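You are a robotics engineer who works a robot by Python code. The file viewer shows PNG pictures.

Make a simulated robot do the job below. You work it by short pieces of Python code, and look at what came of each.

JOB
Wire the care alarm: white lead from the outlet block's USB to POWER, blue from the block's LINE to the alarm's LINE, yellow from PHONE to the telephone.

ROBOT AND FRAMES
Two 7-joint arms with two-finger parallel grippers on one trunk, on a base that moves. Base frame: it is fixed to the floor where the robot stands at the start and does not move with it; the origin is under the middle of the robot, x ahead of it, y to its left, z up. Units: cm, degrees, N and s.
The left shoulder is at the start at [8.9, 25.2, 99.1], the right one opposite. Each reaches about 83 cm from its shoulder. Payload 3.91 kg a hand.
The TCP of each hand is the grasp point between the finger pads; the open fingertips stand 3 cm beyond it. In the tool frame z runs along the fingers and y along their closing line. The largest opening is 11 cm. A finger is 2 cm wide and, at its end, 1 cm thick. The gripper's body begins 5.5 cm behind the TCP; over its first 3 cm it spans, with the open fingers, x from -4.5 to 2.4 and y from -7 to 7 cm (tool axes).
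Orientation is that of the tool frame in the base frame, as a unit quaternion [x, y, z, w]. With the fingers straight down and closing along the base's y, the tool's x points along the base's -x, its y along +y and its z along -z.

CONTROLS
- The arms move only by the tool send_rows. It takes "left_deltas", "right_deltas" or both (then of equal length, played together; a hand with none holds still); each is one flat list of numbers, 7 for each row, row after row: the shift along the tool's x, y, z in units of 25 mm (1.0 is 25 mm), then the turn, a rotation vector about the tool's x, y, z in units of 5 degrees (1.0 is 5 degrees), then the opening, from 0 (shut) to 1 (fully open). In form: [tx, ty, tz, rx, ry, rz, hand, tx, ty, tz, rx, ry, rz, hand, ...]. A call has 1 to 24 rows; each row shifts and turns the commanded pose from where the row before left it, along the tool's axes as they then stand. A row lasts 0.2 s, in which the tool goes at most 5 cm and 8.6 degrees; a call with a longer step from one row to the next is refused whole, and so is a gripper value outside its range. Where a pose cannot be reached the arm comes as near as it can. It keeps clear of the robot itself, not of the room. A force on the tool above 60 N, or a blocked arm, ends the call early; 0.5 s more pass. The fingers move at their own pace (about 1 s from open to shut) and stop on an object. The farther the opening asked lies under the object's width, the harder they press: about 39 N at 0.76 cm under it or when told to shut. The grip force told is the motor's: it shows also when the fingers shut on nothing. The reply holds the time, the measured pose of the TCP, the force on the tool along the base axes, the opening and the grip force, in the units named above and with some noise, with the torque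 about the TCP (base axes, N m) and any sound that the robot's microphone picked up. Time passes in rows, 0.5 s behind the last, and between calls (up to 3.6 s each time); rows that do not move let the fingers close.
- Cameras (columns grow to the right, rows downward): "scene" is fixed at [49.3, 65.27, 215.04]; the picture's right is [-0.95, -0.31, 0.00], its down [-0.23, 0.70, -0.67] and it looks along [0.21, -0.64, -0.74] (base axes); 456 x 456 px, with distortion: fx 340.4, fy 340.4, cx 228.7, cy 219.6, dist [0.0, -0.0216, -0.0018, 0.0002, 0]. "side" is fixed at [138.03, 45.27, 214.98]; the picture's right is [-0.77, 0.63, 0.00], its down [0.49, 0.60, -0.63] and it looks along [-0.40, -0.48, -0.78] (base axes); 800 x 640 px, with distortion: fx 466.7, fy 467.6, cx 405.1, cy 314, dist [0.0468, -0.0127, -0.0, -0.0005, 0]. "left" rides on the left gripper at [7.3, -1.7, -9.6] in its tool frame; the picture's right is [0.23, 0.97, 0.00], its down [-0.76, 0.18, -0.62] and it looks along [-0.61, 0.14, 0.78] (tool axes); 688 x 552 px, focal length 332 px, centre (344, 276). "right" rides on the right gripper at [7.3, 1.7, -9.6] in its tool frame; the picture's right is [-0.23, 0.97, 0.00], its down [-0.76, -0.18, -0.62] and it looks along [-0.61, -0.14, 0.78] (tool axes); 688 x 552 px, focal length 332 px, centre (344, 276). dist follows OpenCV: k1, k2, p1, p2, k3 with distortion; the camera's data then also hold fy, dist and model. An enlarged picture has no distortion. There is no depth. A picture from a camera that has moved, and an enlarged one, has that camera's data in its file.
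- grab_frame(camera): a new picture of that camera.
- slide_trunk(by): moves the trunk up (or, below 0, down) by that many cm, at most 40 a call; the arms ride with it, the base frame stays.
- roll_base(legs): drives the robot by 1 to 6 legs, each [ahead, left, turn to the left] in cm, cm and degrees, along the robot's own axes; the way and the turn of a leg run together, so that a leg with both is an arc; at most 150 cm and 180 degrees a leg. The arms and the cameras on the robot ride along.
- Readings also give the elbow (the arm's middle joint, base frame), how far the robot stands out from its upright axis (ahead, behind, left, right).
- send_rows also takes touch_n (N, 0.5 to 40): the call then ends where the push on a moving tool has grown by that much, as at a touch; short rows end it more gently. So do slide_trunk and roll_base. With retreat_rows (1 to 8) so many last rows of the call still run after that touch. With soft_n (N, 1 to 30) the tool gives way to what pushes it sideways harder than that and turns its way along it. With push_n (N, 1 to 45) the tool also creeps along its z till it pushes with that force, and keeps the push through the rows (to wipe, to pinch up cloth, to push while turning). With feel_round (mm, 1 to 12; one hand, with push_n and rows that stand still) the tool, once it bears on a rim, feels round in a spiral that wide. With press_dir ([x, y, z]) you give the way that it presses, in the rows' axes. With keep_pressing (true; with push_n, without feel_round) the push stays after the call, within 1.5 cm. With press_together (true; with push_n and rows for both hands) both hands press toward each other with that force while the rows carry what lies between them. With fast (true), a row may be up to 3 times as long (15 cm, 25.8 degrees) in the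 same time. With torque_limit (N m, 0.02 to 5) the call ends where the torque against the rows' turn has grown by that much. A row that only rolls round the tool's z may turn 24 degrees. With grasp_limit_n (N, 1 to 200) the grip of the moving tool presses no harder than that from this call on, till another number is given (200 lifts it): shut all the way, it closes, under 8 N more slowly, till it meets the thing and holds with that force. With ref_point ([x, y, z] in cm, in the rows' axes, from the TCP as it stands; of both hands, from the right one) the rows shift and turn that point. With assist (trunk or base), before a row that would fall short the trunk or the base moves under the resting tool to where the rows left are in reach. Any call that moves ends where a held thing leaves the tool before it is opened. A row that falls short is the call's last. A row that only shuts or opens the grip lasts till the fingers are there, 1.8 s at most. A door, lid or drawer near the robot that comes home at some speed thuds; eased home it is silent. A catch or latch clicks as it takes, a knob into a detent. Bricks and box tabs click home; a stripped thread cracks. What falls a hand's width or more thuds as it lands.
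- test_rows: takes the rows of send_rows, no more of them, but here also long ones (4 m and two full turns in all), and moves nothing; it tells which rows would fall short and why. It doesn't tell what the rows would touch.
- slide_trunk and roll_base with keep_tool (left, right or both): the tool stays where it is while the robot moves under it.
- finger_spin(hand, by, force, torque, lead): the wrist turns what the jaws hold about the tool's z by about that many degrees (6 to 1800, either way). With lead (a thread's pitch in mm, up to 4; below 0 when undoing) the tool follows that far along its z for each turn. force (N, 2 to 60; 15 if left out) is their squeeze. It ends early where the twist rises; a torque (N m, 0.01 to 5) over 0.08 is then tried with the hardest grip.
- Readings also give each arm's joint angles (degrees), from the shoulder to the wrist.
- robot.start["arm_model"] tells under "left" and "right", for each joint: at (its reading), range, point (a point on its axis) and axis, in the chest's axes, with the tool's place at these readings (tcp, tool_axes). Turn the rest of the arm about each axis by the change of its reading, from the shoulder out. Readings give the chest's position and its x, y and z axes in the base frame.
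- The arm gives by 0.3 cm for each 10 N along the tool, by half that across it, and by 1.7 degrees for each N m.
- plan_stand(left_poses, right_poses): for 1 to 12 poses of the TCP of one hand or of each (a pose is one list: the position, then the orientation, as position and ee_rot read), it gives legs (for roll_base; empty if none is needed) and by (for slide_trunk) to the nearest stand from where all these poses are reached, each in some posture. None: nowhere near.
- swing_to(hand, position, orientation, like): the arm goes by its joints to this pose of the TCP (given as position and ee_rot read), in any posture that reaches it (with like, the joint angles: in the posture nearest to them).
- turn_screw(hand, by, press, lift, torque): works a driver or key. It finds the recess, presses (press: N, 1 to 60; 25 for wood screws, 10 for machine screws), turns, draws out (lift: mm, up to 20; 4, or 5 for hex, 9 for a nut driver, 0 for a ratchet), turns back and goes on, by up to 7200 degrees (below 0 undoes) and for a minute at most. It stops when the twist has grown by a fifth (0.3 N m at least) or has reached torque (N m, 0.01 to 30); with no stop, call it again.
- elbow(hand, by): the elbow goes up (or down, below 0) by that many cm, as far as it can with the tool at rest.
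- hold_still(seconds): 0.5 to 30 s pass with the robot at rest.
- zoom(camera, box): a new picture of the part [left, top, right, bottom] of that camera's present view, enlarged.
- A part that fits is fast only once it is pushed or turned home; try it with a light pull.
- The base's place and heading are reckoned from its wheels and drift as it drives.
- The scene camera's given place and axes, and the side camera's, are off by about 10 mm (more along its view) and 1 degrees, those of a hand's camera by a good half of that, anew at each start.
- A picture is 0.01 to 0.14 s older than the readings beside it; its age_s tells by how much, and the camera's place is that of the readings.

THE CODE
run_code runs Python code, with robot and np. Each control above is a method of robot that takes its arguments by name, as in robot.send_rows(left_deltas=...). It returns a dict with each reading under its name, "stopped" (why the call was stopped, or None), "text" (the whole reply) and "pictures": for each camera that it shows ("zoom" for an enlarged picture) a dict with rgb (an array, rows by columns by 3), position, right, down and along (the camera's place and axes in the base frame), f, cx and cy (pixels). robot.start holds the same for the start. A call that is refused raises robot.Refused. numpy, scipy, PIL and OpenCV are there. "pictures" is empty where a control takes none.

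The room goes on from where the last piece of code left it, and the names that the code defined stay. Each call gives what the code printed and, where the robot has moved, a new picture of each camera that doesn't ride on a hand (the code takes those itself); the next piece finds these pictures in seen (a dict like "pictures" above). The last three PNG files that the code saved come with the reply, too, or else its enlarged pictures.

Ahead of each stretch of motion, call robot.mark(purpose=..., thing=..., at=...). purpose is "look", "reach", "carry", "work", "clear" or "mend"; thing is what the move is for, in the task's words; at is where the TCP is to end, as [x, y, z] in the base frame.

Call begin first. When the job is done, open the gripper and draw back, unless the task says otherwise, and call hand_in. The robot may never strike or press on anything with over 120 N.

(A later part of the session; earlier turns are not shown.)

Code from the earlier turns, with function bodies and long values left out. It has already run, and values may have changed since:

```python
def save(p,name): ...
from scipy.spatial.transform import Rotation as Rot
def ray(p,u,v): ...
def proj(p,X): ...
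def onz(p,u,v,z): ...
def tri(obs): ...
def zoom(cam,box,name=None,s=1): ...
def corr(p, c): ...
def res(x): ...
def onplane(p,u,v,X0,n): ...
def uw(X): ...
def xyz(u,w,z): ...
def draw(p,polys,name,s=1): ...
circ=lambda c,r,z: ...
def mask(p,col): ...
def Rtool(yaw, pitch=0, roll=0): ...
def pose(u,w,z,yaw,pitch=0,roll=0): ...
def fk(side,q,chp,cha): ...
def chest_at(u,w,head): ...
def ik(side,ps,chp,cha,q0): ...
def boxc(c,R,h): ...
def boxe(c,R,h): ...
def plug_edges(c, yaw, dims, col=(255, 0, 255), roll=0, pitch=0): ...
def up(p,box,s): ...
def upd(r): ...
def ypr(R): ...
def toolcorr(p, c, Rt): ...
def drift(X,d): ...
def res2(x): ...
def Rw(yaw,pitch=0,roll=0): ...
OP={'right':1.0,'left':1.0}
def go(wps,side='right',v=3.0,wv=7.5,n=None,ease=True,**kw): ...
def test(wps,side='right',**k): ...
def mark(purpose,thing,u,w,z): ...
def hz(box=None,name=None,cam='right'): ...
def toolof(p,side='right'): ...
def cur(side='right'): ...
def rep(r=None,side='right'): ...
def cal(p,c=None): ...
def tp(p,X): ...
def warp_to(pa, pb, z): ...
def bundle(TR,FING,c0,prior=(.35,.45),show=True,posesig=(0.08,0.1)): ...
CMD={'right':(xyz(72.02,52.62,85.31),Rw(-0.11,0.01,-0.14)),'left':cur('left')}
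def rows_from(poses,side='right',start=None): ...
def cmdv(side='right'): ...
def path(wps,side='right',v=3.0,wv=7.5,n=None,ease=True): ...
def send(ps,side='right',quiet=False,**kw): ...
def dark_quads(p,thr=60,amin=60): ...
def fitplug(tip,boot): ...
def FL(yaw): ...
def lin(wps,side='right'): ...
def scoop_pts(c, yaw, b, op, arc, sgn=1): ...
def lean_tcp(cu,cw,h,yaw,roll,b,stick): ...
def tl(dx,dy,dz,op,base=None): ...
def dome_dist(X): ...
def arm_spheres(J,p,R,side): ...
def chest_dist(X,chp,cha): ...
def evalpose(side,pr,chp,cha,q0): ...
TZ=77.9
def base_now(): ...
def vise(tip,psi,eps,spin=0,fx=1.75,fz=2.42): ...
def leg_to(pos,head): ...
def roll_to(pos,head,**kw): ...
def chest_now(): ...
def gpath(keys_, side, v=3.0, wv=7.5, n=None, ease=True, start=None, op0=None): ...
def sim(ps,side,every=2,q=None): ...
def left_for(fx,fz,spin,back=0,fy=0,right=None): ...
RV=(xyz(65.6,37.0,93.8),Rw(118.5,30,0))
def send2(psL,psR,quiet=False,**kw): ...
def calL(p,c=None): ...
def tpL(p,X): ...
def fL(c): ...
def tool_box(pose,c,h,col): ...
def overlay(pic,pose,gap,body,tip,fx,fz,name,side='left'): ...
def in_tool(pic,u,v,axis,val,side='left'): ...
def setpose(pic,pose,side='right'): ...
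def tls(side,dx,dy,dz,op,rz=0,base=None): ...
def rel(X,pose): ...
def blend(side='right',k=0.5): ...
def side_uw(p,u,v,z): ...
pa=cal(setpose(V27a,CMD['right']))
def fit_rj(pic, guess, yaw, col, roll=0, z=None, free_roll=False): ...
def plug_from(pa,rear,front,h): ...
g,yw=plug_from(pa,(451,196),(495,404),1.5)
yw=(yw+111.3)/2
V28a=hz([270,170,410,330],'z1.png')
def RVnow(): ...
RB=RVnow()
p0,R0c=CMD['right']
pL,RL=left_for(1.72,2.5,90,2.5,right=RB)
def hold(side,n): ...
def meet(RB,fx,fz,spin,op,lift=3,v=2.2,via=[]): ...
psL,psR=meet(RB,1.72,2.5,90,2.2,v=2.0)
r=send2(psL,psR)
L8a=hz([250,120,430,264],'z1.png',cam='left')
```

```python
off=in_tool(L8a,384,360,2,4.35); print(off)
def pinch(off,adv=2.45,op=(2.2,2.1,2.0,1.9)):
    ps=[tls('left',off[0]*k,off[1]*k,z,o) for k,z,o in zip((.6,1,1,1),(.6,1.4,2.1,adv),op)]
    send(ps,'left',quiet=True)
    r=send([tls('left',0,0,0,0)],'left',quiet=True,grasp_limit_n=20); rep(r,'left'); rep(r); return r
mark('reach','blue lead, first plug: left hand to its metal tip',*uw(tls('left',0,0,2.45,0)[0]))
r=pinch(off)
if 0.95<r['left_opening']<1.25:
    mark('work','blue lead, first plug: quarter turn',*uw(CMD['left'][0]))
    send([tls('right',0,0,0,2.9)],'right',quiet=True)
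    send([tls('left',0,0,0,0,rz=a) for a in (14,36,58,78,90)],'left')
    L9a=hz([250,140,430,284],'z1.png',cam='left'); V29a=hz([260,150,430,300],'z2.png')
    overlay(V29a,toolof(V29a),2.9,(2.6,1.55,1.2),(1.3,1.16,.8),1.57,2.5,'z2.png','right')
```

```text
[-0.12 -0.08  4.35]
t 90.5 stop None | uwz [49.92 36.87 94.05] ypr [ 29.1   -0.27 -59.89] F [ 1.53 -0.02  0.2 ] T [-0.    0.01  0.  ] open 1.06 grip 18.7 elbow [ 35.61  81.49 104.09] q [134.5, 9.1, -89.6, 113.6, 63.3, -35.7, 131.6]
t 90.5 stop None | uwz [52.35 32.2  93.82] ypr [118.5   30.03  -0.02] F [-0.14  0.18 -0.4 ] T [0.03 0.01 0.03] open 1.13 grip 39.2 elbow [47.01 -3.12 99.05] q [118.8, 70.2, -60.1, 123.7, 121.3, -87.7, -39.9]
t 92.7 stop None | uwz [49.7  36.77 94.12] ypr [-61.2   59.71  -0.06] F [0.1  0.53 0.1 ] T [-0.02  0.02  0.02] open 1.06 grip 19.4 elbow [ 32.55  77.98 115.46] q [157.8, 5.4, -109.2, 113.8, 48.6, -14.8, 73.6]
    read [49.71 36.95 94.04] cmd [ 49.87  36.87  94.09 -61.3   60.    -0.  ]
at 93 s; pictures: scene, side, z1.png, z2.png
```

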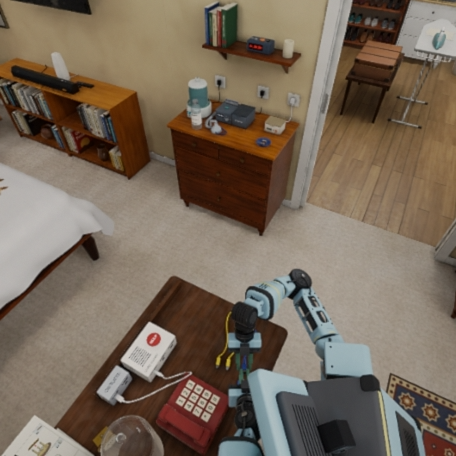

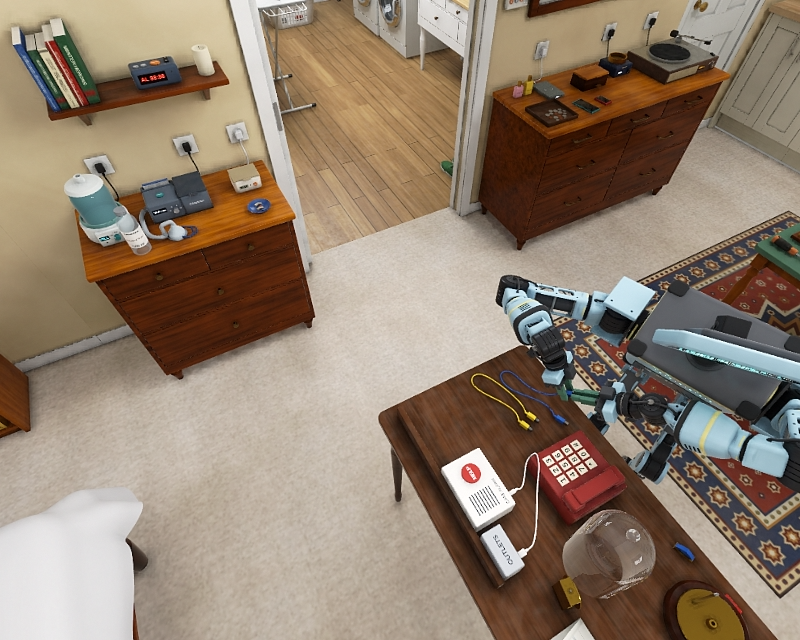

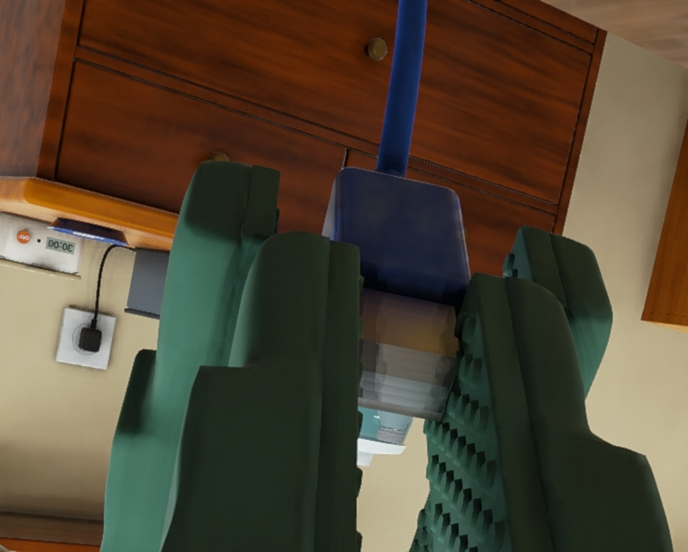

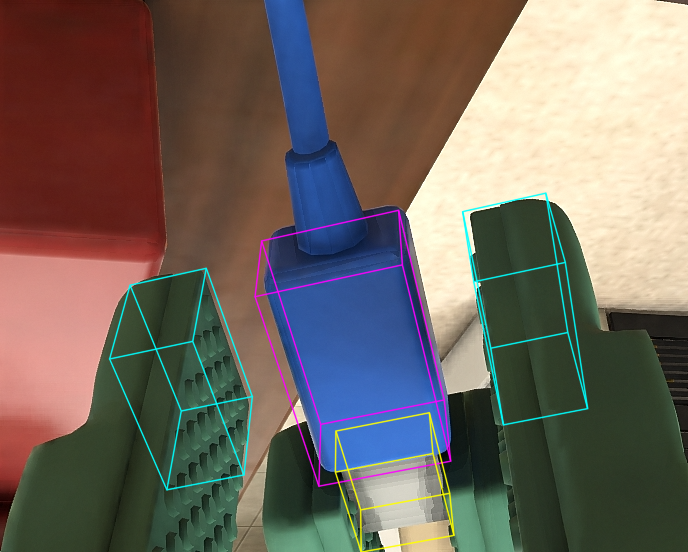

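```python
def regrip(dy=0,dz=.2,dx=0):
    send([tls('right',dx,dy,dz,2.1)],'right',quiet=True)
    r=send([tls('right',0,0,0,0)],'right',quiet=True,grasp_limit_n=200); rep(r); rep(r,'left')
    assert 1.35<r['right_opening']<1.6
    robot.mark(purpose='clear',thing='plug: left hand lets go',at=[float(v) for v in tls('left',0,0,-10,2)[0]])
    send([tls('left',0,0,0,2.0),tls('left',0,0,-.8,2.1),tls('left',0,0,-2.5,2.2)],'left',quiet=True)
mark('reach','blue lead, first plug',*uw(CMD['right'][0]))
regrip(.04,.2,0)
L10a=hz([250,120,430,264],'z1.png',cam='left'); V30a=hz([270,170,410,330],'z2.png')
overlay(setpose(L10a,CMD['left'],'left'),CMD['right'],1.46,(2.6,1.55,1.2),(1.3,1.16,.8),1.55,2.35,'z1.png')
overlay(V30a,toolof(V30a),1.46,(2.6,1.55,1.2),(1.3,1.16,.8),1.55,2.35,'z2.png','right')
```

```text
t 94.0 stop None | uwz [52.13 32.24 93.58] ypr [118.63  30.15   0.12] F [-0.53 -0.41  0.2 ] T [-0.05  0.    0.  ] open 1.48 grip 39.6 elbow [46.92 -3.09 98.54] q [119.2, 70.1, -59.8, 123.8, 121.5, -87.9, -39.5]
t 94.0 stop None | uwz [49.75 36.77 94.08] ypr [-61.26  59.72   0.25] F [0.09 0.63 0.2 ] T [0.03 0.04 0.05] open 1.06 grip 18.8 elbow [ 32.58  78.33 115.82] q [158.0, 5.3, -109.3, 113.7, 48.7, -14.7, 73.6]
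at 96 s; pictures: scene, side, z1.png, z2.png
```

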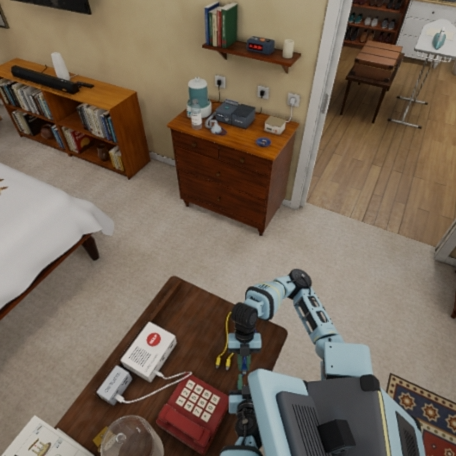

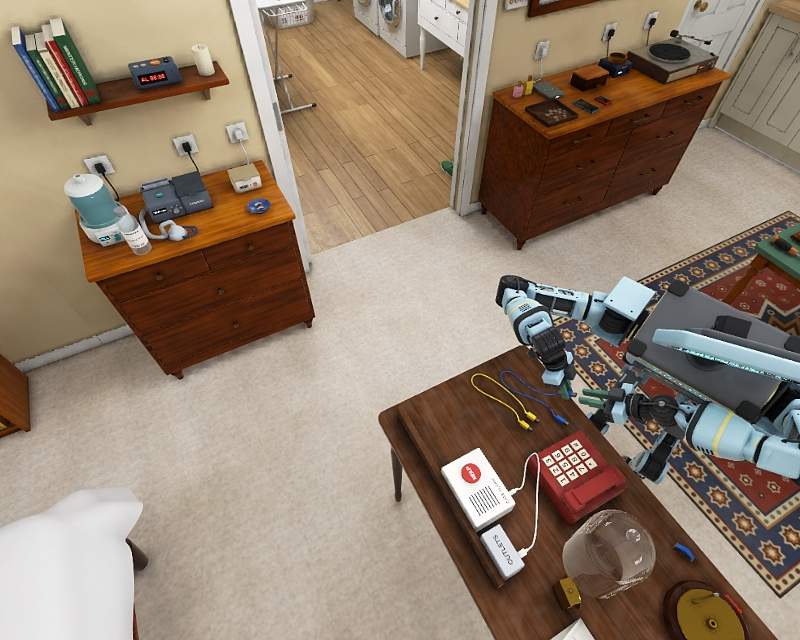

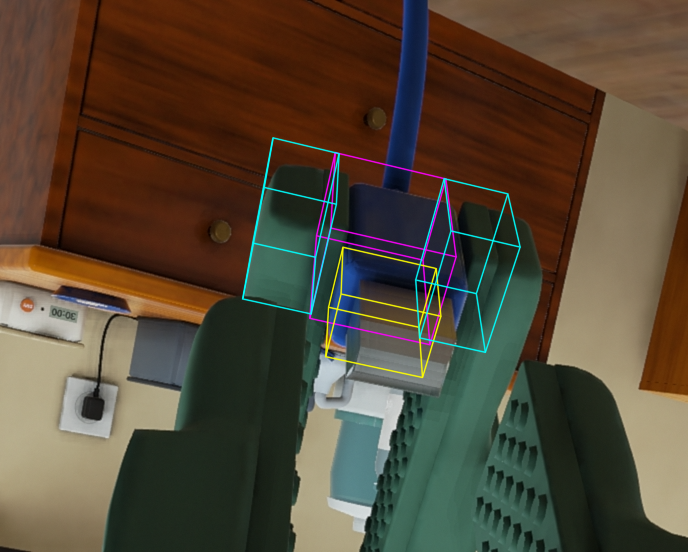

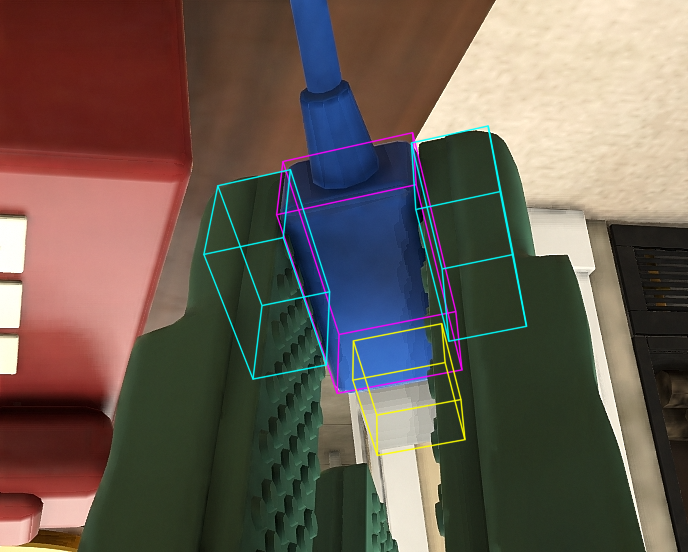

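```python
def LWnow():
    b,h=base_now(); Rz=Rot.from_euler('z',h-9.8,degrees=True)
    return b+Rz.apply(xyz(56,52,100.5)-xyz(19.41,46.06,0))
mark('carry','blue lead, first plug to the block LINE',87.6,55.6,83.65)
wp=[[56,32.5,93.5,80,18,0,0],[61,36.5,92.8,40,6,0,0],[65.5,43,91.5,10,0,0,0]]
psR=path(wp,v=2.6); psL=gpath([(LWnow(),CMD['left'][1],2.2)],'left',n=7); psL=psL+[psL[-1]]*(len(psR)-7)
print(len(psR),robot.test_rows(left_deltas=rows_from(psL[:24],'left'),right_deltas=rows_from(psR[:24],'right'))['text'])
r=send2(psL,psR)
if not r['stopped']:
    r=upd(robot.roll_base(legs=[[14,0,0]]))
    for s_ in CMD: CMD[s_]=cur(s_); blend(s_,k=.5)
    print(uw(base_now()[0]),base_now()[1]+10.6); rep(r); rep(r,'left')
V31=hz(name='r.png'); Sg=zoom('side',[440,360,640,600],'z2.png')
```

```text
19 every row is in reach
t 99.8 stop None | uwz [ 42.4   46.79 100.65] ypr [-61.11  59.75   0.08] F [ 0.72 -0.07  0.2 ] T [ 0.01 -0.01 -0.02] open 2.18 grip 0.0 elbow [ 22.31  88.23 119.4 ] q [170.4, 28.0, -109.0, 132.1, 81.7, -12.7, 45.1]
    read [ 42.37  47.02 100.56] cmd [ 42.68  47.09 100.5  -61.3   60.    -0.  ]
t 99.8 stop None | uwz [65.45 42.95 91.52] ypr [ 9.68 -0.03 -0.14] F [-0.28 -0.15 -0.3 ] T [0.02 0.04 0.  ] open 1.48 grip 39.0 elbow [ 55.91  14.66 103.46] q [134.4, 36.0, -81.7, 91.3, 96.9, -102.9, 67.4]
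    read [65.38 42.94 91.52] cmd [65.5 43.  91.5 10.  -0.   0. ]
[19.5 46.1  0. ] 20.9
t 101.4 stop None | uwz [78.69 47.99 91.43] ypr [ 9.94 -0.09 -0.08] F [ 0.   0.  -0.3] T [-0.02  0.02  0.02] open 1.48 grip 38.7 elbow [ 69.39  19.45 103.69] q [134.3, 36.0, -81.7, 91.3, 96.9, -102.8, 67.4]
t 101.4 stop None | uwz [ 55.91  51.82 100.7 ] ypr [-61.04  59.86   0.2 ] F [0.49 0.09 0.4 ] T [ 0.    0.04 -0.01] open 2.18 grip 0.1 elbow [ 35.72  93.   119.48] q [170.4, 28.0, -109.0, 132.1, 81.7, -12.7, 45.2]
at 101 s; pictures: scene, side, r.png, z2.png
```

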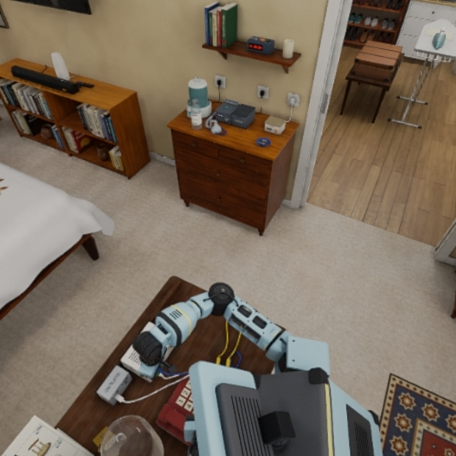

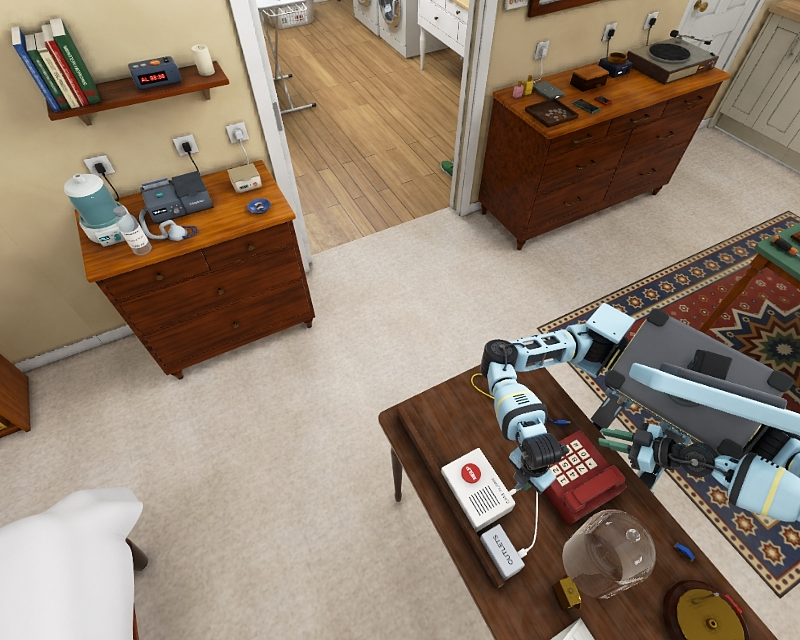

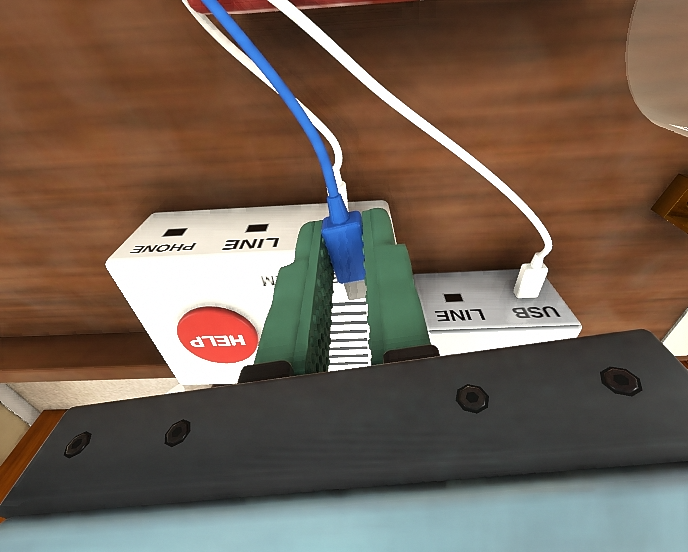

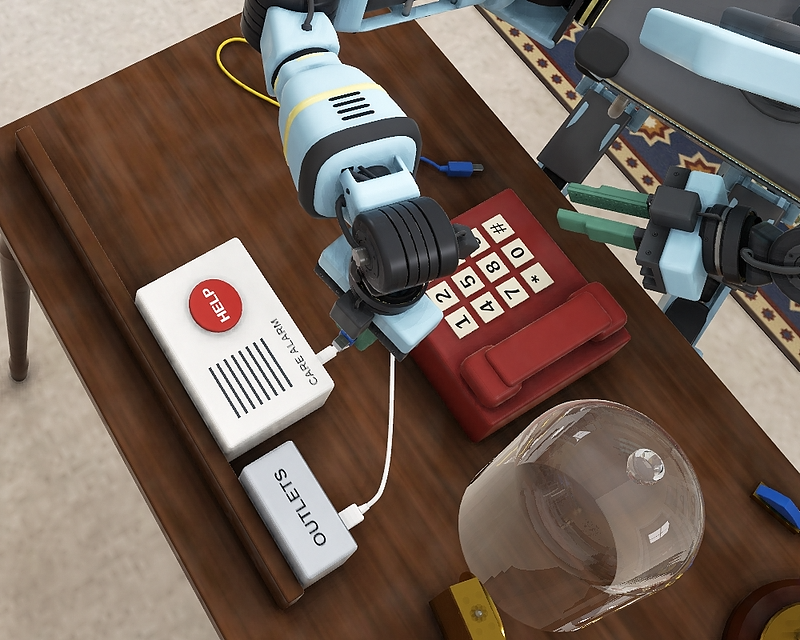

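```python
V31a=hz([410,255,510,335],'z1.png'); V31b=hz([140,195,290,265])
pa=cal(setpose(V31a,CMD['right'])); pb=cal(setpose(V31b,CMD['right']))
qa=dark_quads(V31a,70,2500); qb=sorted(dark_quads(V31b,70,1500),key=lambda o:o[0][0]); print(qa,qb)
SZ=81.37
print([uw(onz(pa,*o[0],SZ)) for o in qa],[uw(onz(pb,*o[0],SZ)) for o in qb])
```

```text
[([298.0, 295.3], 6374, [[366, 319], [345, 266], [231, 271], [249, 324]])] [([160.3, 286.5], 2641, [[215, 269], [131, 273], [105, 304], [191, 300]]), ([537.3, 267.0], 2739, [[587, 249], [500, 254], [486, 285], [575, 280]])]
[array([89.26, 55.54, 81.37])] [array([82.12, 36.28, 81.37]), array([82.17, 41.84, 81.37])]
at 101 s; pictures: z1.png
```

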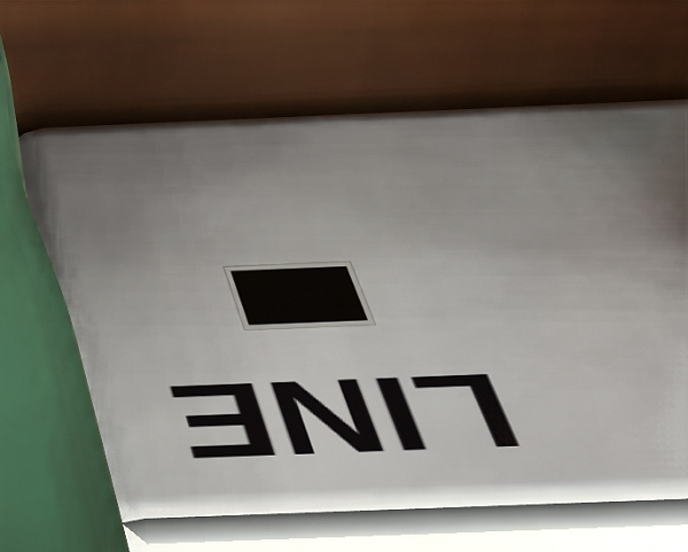

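```python
go([[82.5,53.8,88.3,3,0,0,0],[85,55.5,85,0,0,0,0],[85.85,55.54,83.7,-.4,0,0,0]],v=1.8)
V32=hz(name='r.png'); V32a=hz([310,250,400,330],'z1.png')
```

```text
t 103.9 stop None | uwz [85.98 55.5  83.57] ypr [-0.21  0.06  0.06] F [-0.09 -0.63  0.5 ] T [-0.03  0.03  0.01] open 1.48 grip 38.6 elbow [ 70.05  29.36 100.02] q [127.5, 19.6, -84.7, 63.2, 88.4, -95.5, 64.6]
    read [85.98 55.5  83.78] cmd [85.85 55.54 83.7  -0.4  -0.    0.  ]
at 104 s; pictures: scene, side, r.png, z1.png
```

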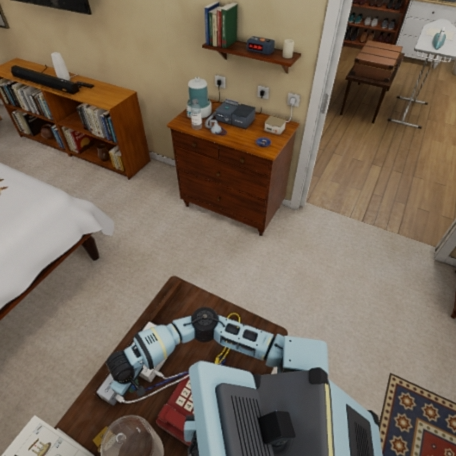

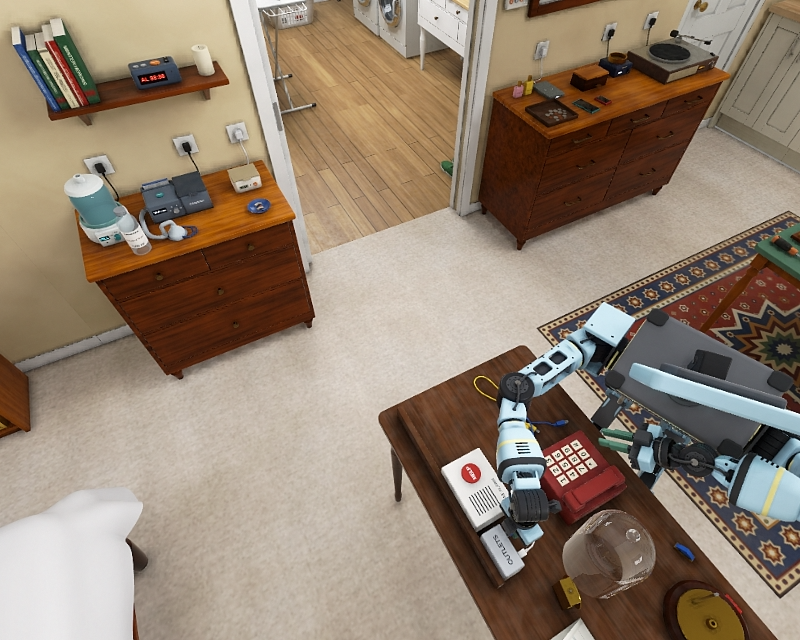

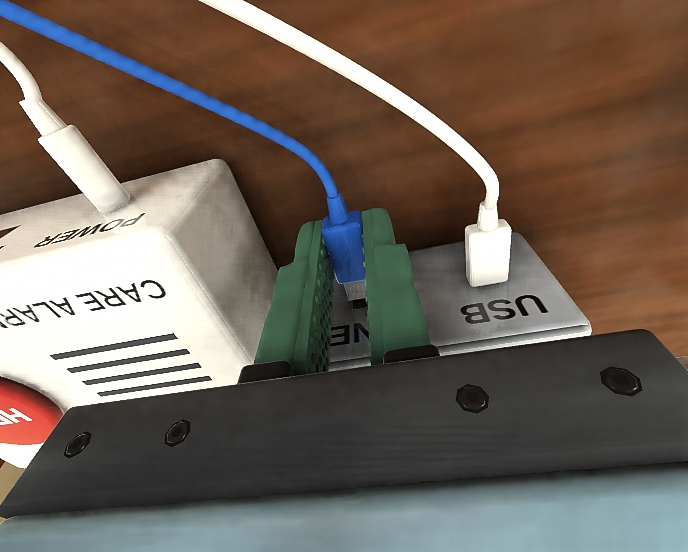

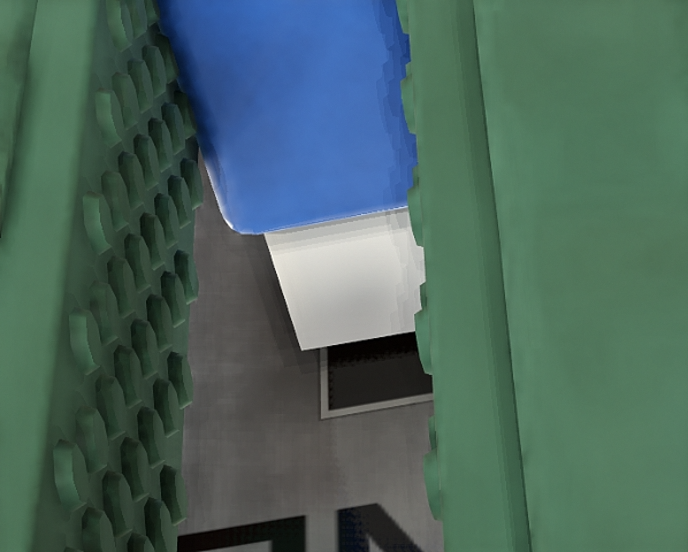

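```python
print(in_tool(V32a,329,410,2,1.865,'right'),'tip edge',in_tool(V32a,302,350,2,1.92,'right'),in_tool(V32a,264,233,2,1.92,'right'))
```

```text
[-3.27 -0.52  1.87] tip edge [-2.75 -0.58  1.92] [-1.74 -0.58  1.92]
at 104 s; pictures: none, as the robot has not moved
```

```python
mark('work','blue lead, first plug into the block LINE',87.6,55.65,83.7)
ps=[tls('right',-x,.12,0,0) for x in (.15,.4,.6,.8,1.0,1.2,1.35,1.5,1.62,1.74,1.86,1.98,2.1)]
goal=ps[-1]
r=send(ps,touch_n=7)
V33a=hz([310,250,400,330],'z1.png')
```

```text
t 106.0 stop stopped in row 8 (right hand): the force on the tool changed by as much as was asked; the commanded pose now lies on the row's line, as far along as the tool got | uwz [87.05 55.66 83.79] ypr [-0.27 -0.1   0.03] F [-1.19  0.39  1.6 ] T [ 0.02 -0.02  0.01] open 1.48 grip 39.0 elbow [ 69.77  30.14 100.28] q [128.2, 17.9, -86.0, 58.6, 89.3, -94.9, 61.7]
   >> ["stopped in row 8 (right hand): the force on the tool changed by as much as was asked; the commanded pose now lies on the row's line, as far along as the tool got"]
    read [87.02 55.7  83.88] cmd [87.05 55.66 83.79 -0.27 -0.1   0.03]
at 106 s; pictures: scene, side, z1.png
```

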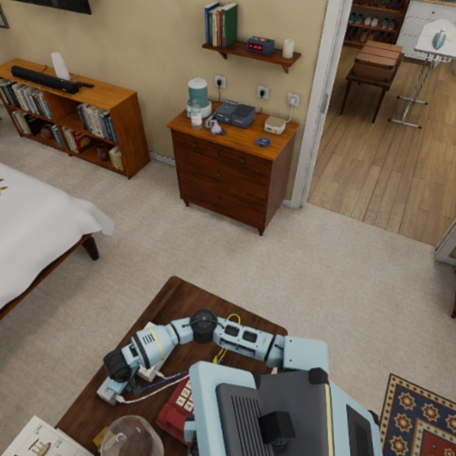

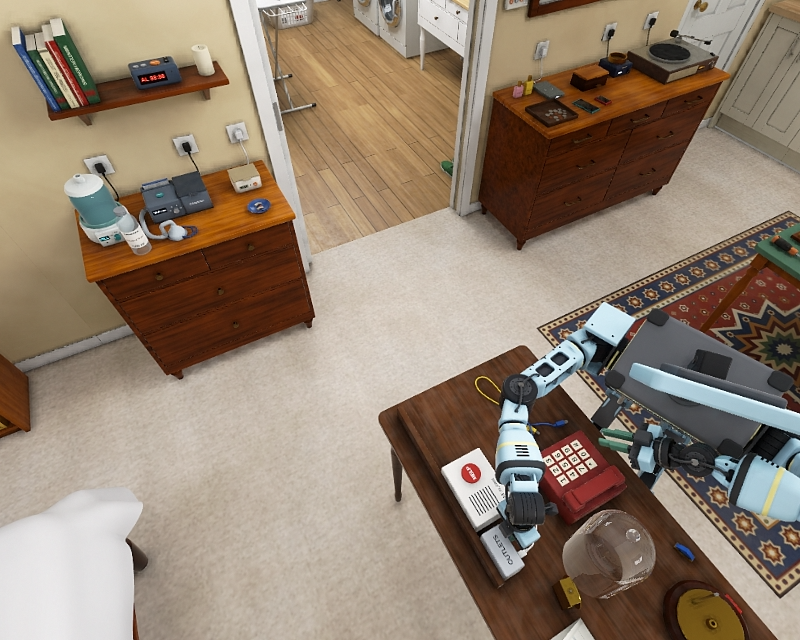

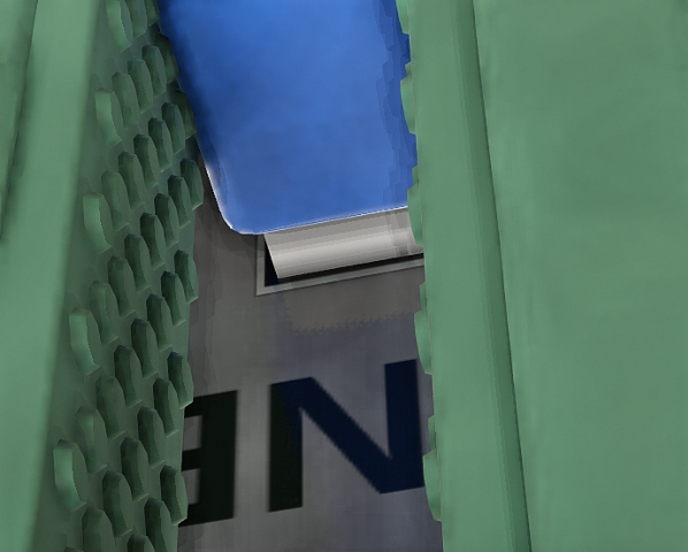

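```python
ps=[tls('right',-x,0,-.03,0) for x in (.2,.35,.5,.62,.74,.86,.98,1.08)]
r=send(ps,touch_n=20)
V34a=hz([310,250,400,330],'z1.png')
```

```text
t 107.8 stop None | uwz [87.57 55.58 83.9 ] ypr [-0.   -0.9  -0.26] F [-14.3   -1.86   1.2 ] T [-0.08  0.24 -0.02] open 1.48 grip 38.5 elbow [ 69.62  31.16 100.19] q [128.2, 16.4, -85.9, 54.8, 89.5, -95.5, 59.2]
   >> ['heard: snap']
    read [87.5  55.63 83.97] cmd [88.13 55.66 83.81 -0.27 -0.1   0.03]
at 108 s; pictures: scene, side, z1.png
```

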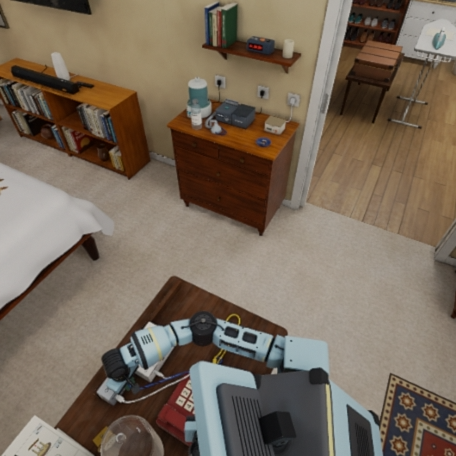

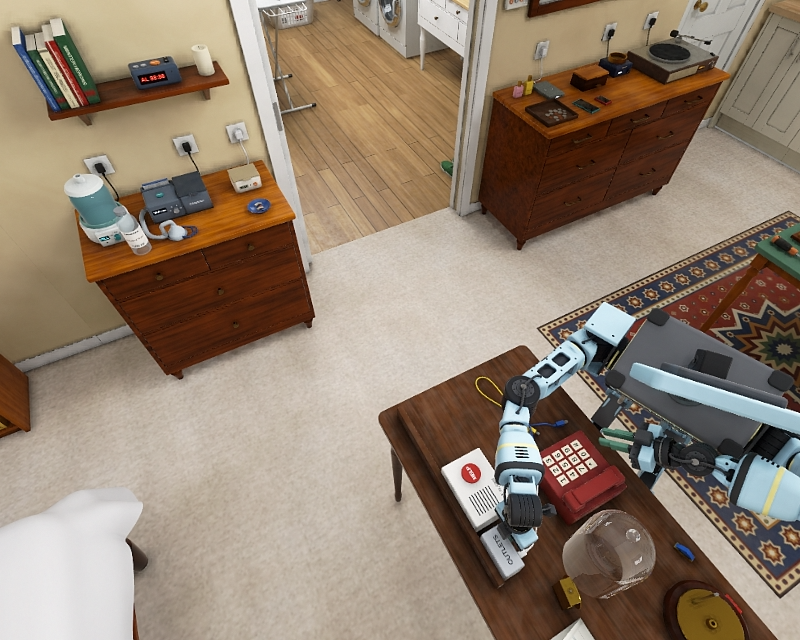

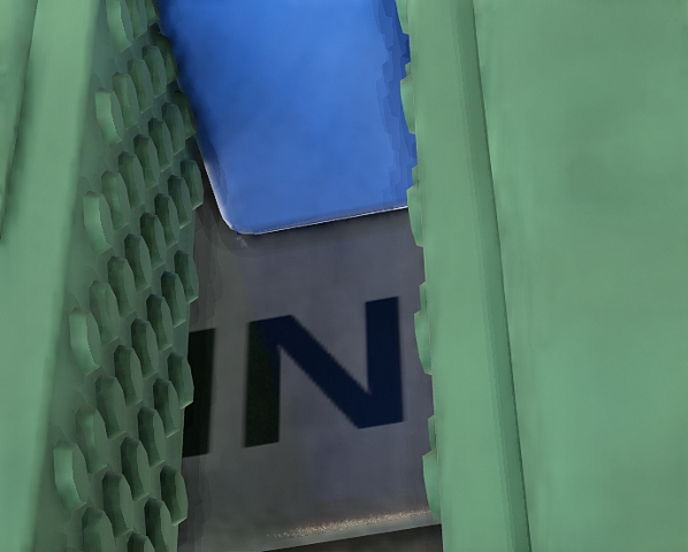

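```python
ps=[tls('right',dx,-.03,0,0) for dx in (.3,.55,.72)]
r=send(ps+[ps[-1]]*2)
V35a=hz([310,250,400,330],'z1.png'); Sh=zoom('side',[470,370,590,466],'z2.png'); L11=hz(name='l.png',cam='left')
```

```text
t 108.9 stop None | uwz [87.59 55.66 83.73] ypr [-0.17 -0.41  0.04] F [-0.01  1.12  1.2 ] T [-0.01  0.01  0.07] open 1.48 grip 39.1 elbow [69.8  30.78 99.93] q [128.2, 17.2, -85.7, 56.6, 89.0, -95.1, 60.3]
    read [87.47 55.63 83.95] cmd [87.41 55.63 83.82 -0.27 -0.1   0.03]
at 109 s; pictures: scene, side, z1.png, z2.png, l.png
```

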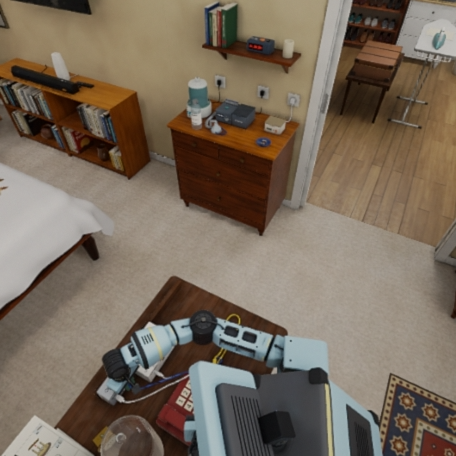

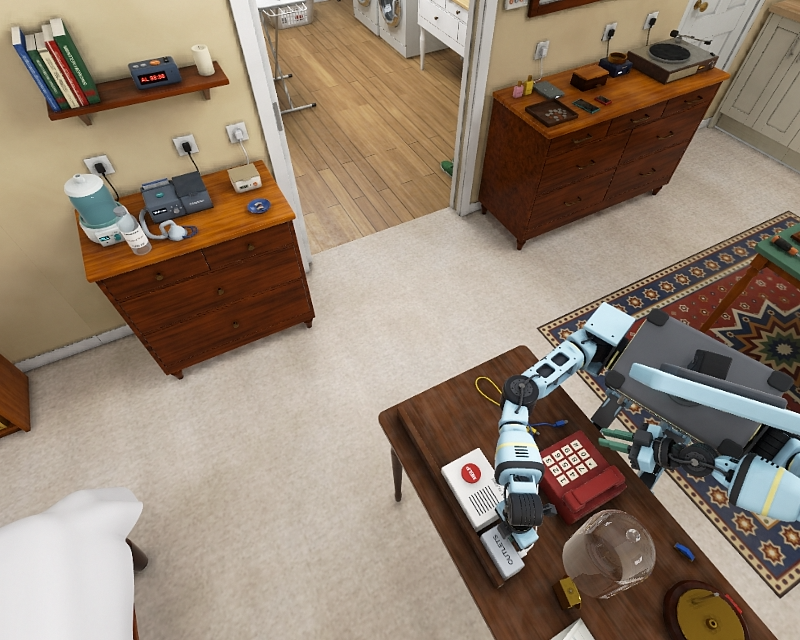

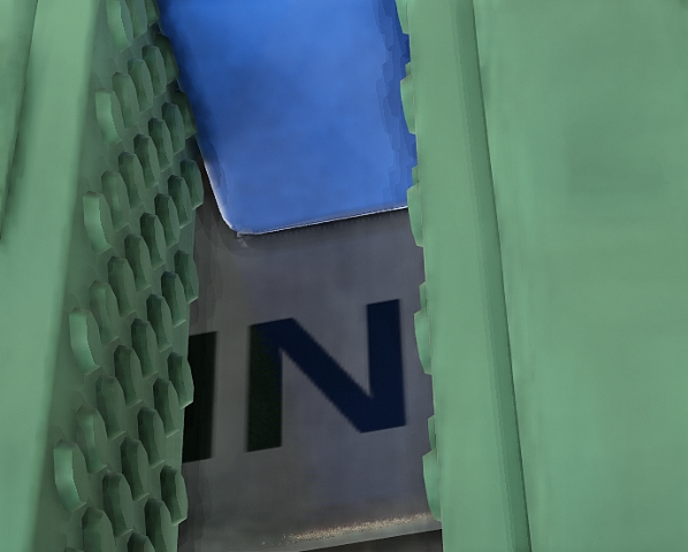

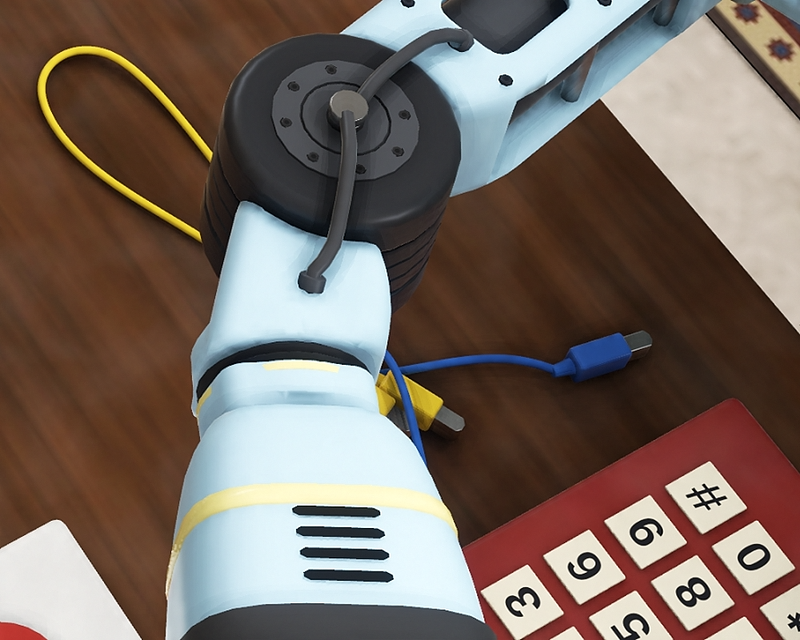

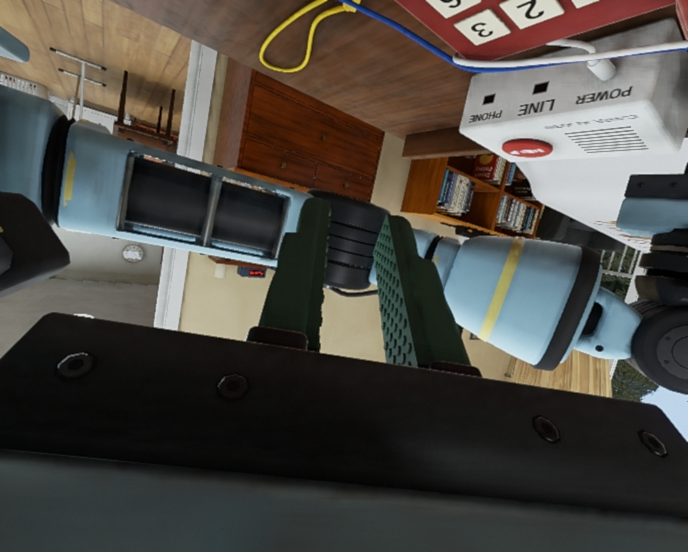

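```python
ps=[tls('right',.16,0,0,0)]
r=send(ps*3)
V35a=hz([310,250,400,330],'z1.png')
a_=side_uw(Sh,556,371,78.7); b_=side_uw(Sh,650,338,79.3); print(a_,b_,np.degrees(np.arctan2(*(b_-a_)[[1,0]])))
```

```text
t 109.6 stop None | uwz [87.54 55.64 83.72] ypr [-0.33  0.49  0.28] F [7.7  2.36 0.1 ] T [ 0.04 -0.14  0.07] open 1.48 grip 38.8 elbow [ 69.87  30.4  100.44] q [128.1, 17.9, -85.7, 58.3, 88.5, -94.6, 61.4]
    read [87.52 55.8  83.72] cmd [87.25 55.63 83.82 -0.27 -0.1   0.03]
[55.22 36.74 78.7 ] [50.5  37.64 79.3 ] 169.1385312766115
at 110 s; pictures: scene, side, z1.png
```

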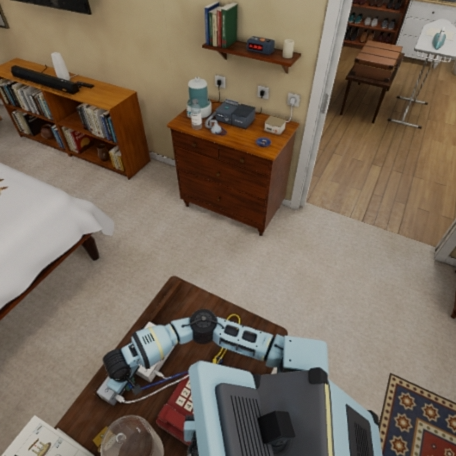

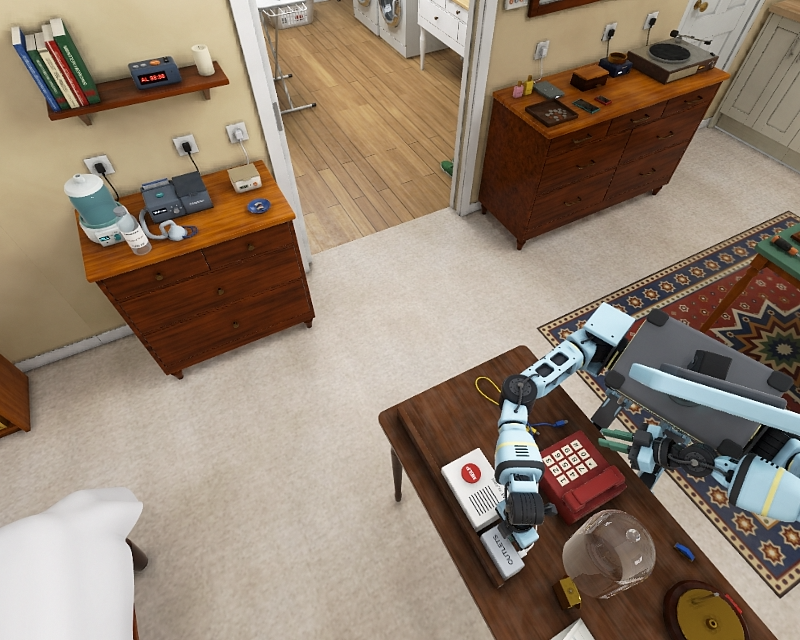

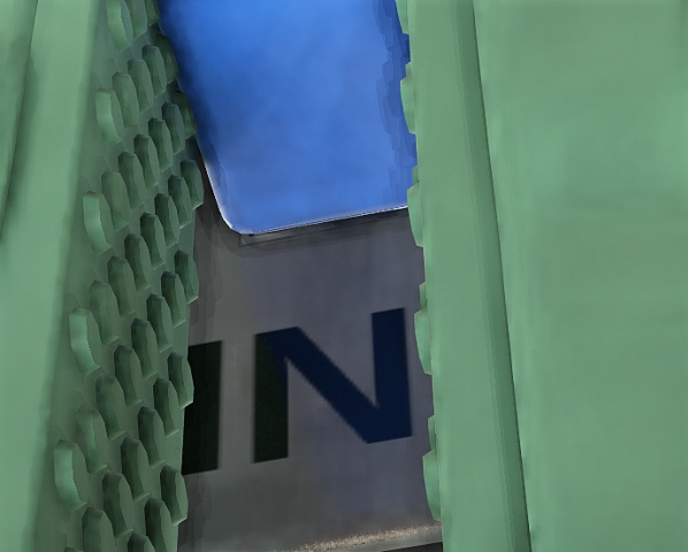

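```python
ps=[tls('right',-x,0.03,0,0) for x in (.25,.5,.68)]
r=send(ps+[ps[-1]])
V36a=hz([310,250,400,330],'z1.png')
```

```text
t 110.5 stop None | uwz [87.52 55.67 83.7 ] ypr [-0.24 -0.44 -0.12] F [-9.26 -3.26  0.4 ] T [-0.07  0.21 -0.06] open 1.48 grip 39.3 elbow [ 69.52  31.07 100.57] q [128.0, 16.7, -85.5, 55.5, 89.0, -95.4, 59.8]
    read [87.66 55.63 83.81] cmd [87.93 55.66 83.81 -0.27 -0.1   0.03]
at 111 s; pictures: scene, side, z1.png
```

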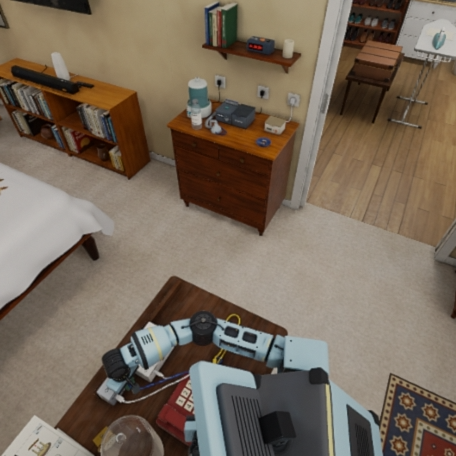

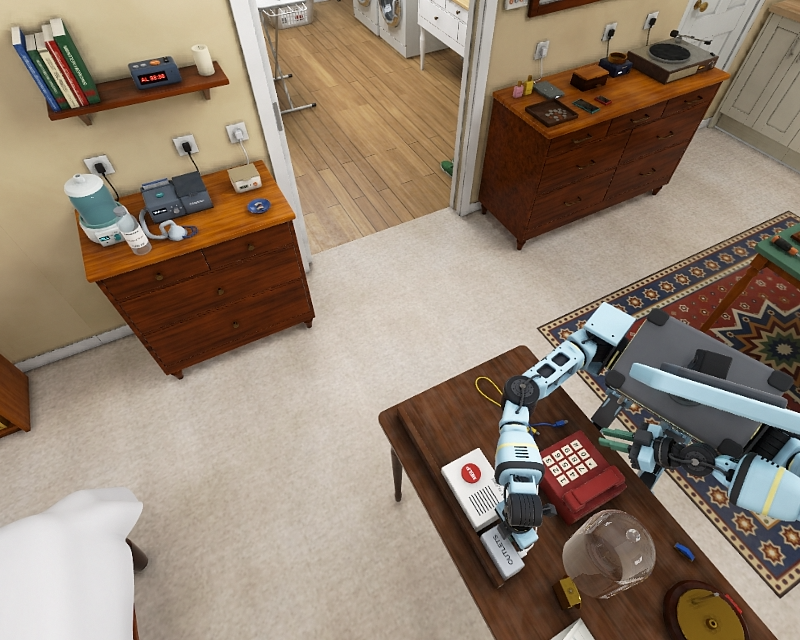

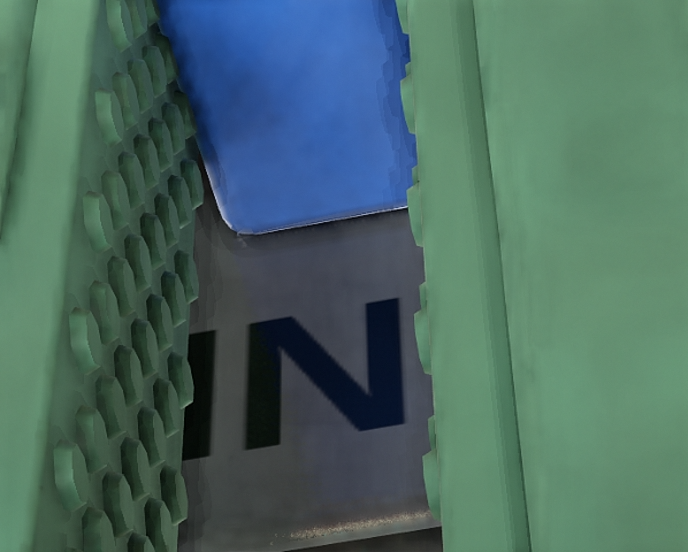

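```python
mark('clear','blue lead, first plug',86.5,55,91)
send([tls('right',.4,-.02,0,0),tls('right',.4,-.02,0,2.6)],quiet=True)
mark('reach','blue lead, second plug',53.85,36.6,81.15)
wp=[[87.3,55.6,87,0,0,0,2.6],[83.5,51,92.5,10,0,0,2.6],[74,42,93,80,0,0,2.8],[65.05,40.9,91,165,0,0,2.8]]
ps=path(wp,v=3.2,wv=8.3,ease=False); sim(ps,'right',5); print(len(ps),robot.test_rows(right_deltas=rows_from(ps[:24]))['text'])
r=send(ps)
if not r['stopped']:
    r=upd(robot.roll_base(legs=[[-12,0,0]]))
    for s_ in CMD: CMD[s_]=cur(s_); blend(s_,k=.5)
    print(uw(base_now()[0]),base_now()[1]+10.6); rep(r); rep(r,'left')
V37=hz(name='r.png'); Sg=zoom('side',[450,370,610,570],'z2.png'); V37a=hz([270,90,420,220],'z1.png')
```

```text
0 [87.3 55.6 86.7] err 0.0 q [130.  17. -85.  57.  90. -98.  61.] elbow [ 70.  31. 102.] wrist [ 87.  56. 106.] dome 5.9 chest 17.7 low 86.5
5 [81.2 48.4 92.7] err 0.0 q [ 134.   34.  -80.   84.   96. -105.   52.] elbow [ 70.  21. 104.] wrist [ 81.  48. 112.] dome 10.5 chest 20.9 low 92.5
10 [76.2 43.2 93. ] err 0.0 q [ 133.   44.  -77.  102.   99. -106.   20.] elbow [ 68.  15. 103.] wrist [ 76.  43. 112.] dome 15.5 chest 18.7 low 92.8
15 [71.8 41.6 92.9] err 0.0 q [ 132.   48.  -74.  113.  102. -107.  -11.] elbow [ 67.  13. 102.] wrist [ 72.  42. 112.] dome 16.7 chest 16.1 low 92.7
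20 [67.9 41.  92.1] err 0.0 q [ 129.   50.  -71.  121.  103. -107.  -41.] elbow [ 67.  12. 101.] wrist [ 68.  41. 111.] dome 16.8 chest 13.3 low 91.9
24 [65.  40.9 91. ] err 0.0 q [ 127.   50.  -69.  127.  104. -107.  -65.] elbow [ 67.  12. 100.] wrist [ 65.  41. 110.] dome 16.5 chest 11.3 low 90.8
25 every row is in reach
t 116.7 stop None | uwz [65.47 40.89 91.36] ypr [157.27  -0.07  -0.33] F [ 0.03  0.92 -0.7 ] T [-0.04  0.02 -0.02] open 2.7 grip 0.0 elbow [ 66.67  10.97 102.39] q [132.8, 51.4, -75.3, 126.2, 105.0, -103.1, -59.6]
    read [65.51 40.89 91.34] cmd [ 65.72  40.91  91.29 157.63  -0.     0.  ]
t 117.3 stop None | uwz [64.86 40.96 91.05] ypr [164.95  -0.2   -0.3 ] F [-0.47  0.32  0.1 ] T [ 0.    0.05 -0.03] open 2.7 grip 0.0 elbow [ 66.49  11.02 102.22] q [131.9, 51.3, -74.5, 127.4, 104.9, -103.2, -65.9]
    read [64.96 40.93 90.87] cmd [ 65.05  40.9   91.   165.    -0.     0.  ]
[ 7.79 41.52  0.  ] 20.5
t 119.0 stop None | uwz [53.49 36.72 90.95] ypr [164.84  -0.1   -0.26] F [0.02 0.41 0.3 ] T [-0.01  0.02  0.  ] open 2.7 grip 0.0 elbow [ 55.16   6.64 102.1 ] q [131.9, 51.3, -74.5, 127.4, 105.0, -103.2, -65.8]
t 119.0 stop None | uwz [ 44.47  47.73 100.69] ypr [-61.02  59.85   0.16] F [ 0.39 -0.44  0.4 ] T [ 0.   -0.01 -0.03] open 2.18 grip 0.0 elbow [ 24.27  89.03 119.52] q [170.0, 28.0, -109.0, 132.1, 80.8, -12.8, 45.8]
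at 119 s; pictures: scene, side, r.png, z2.png, z1.png
```

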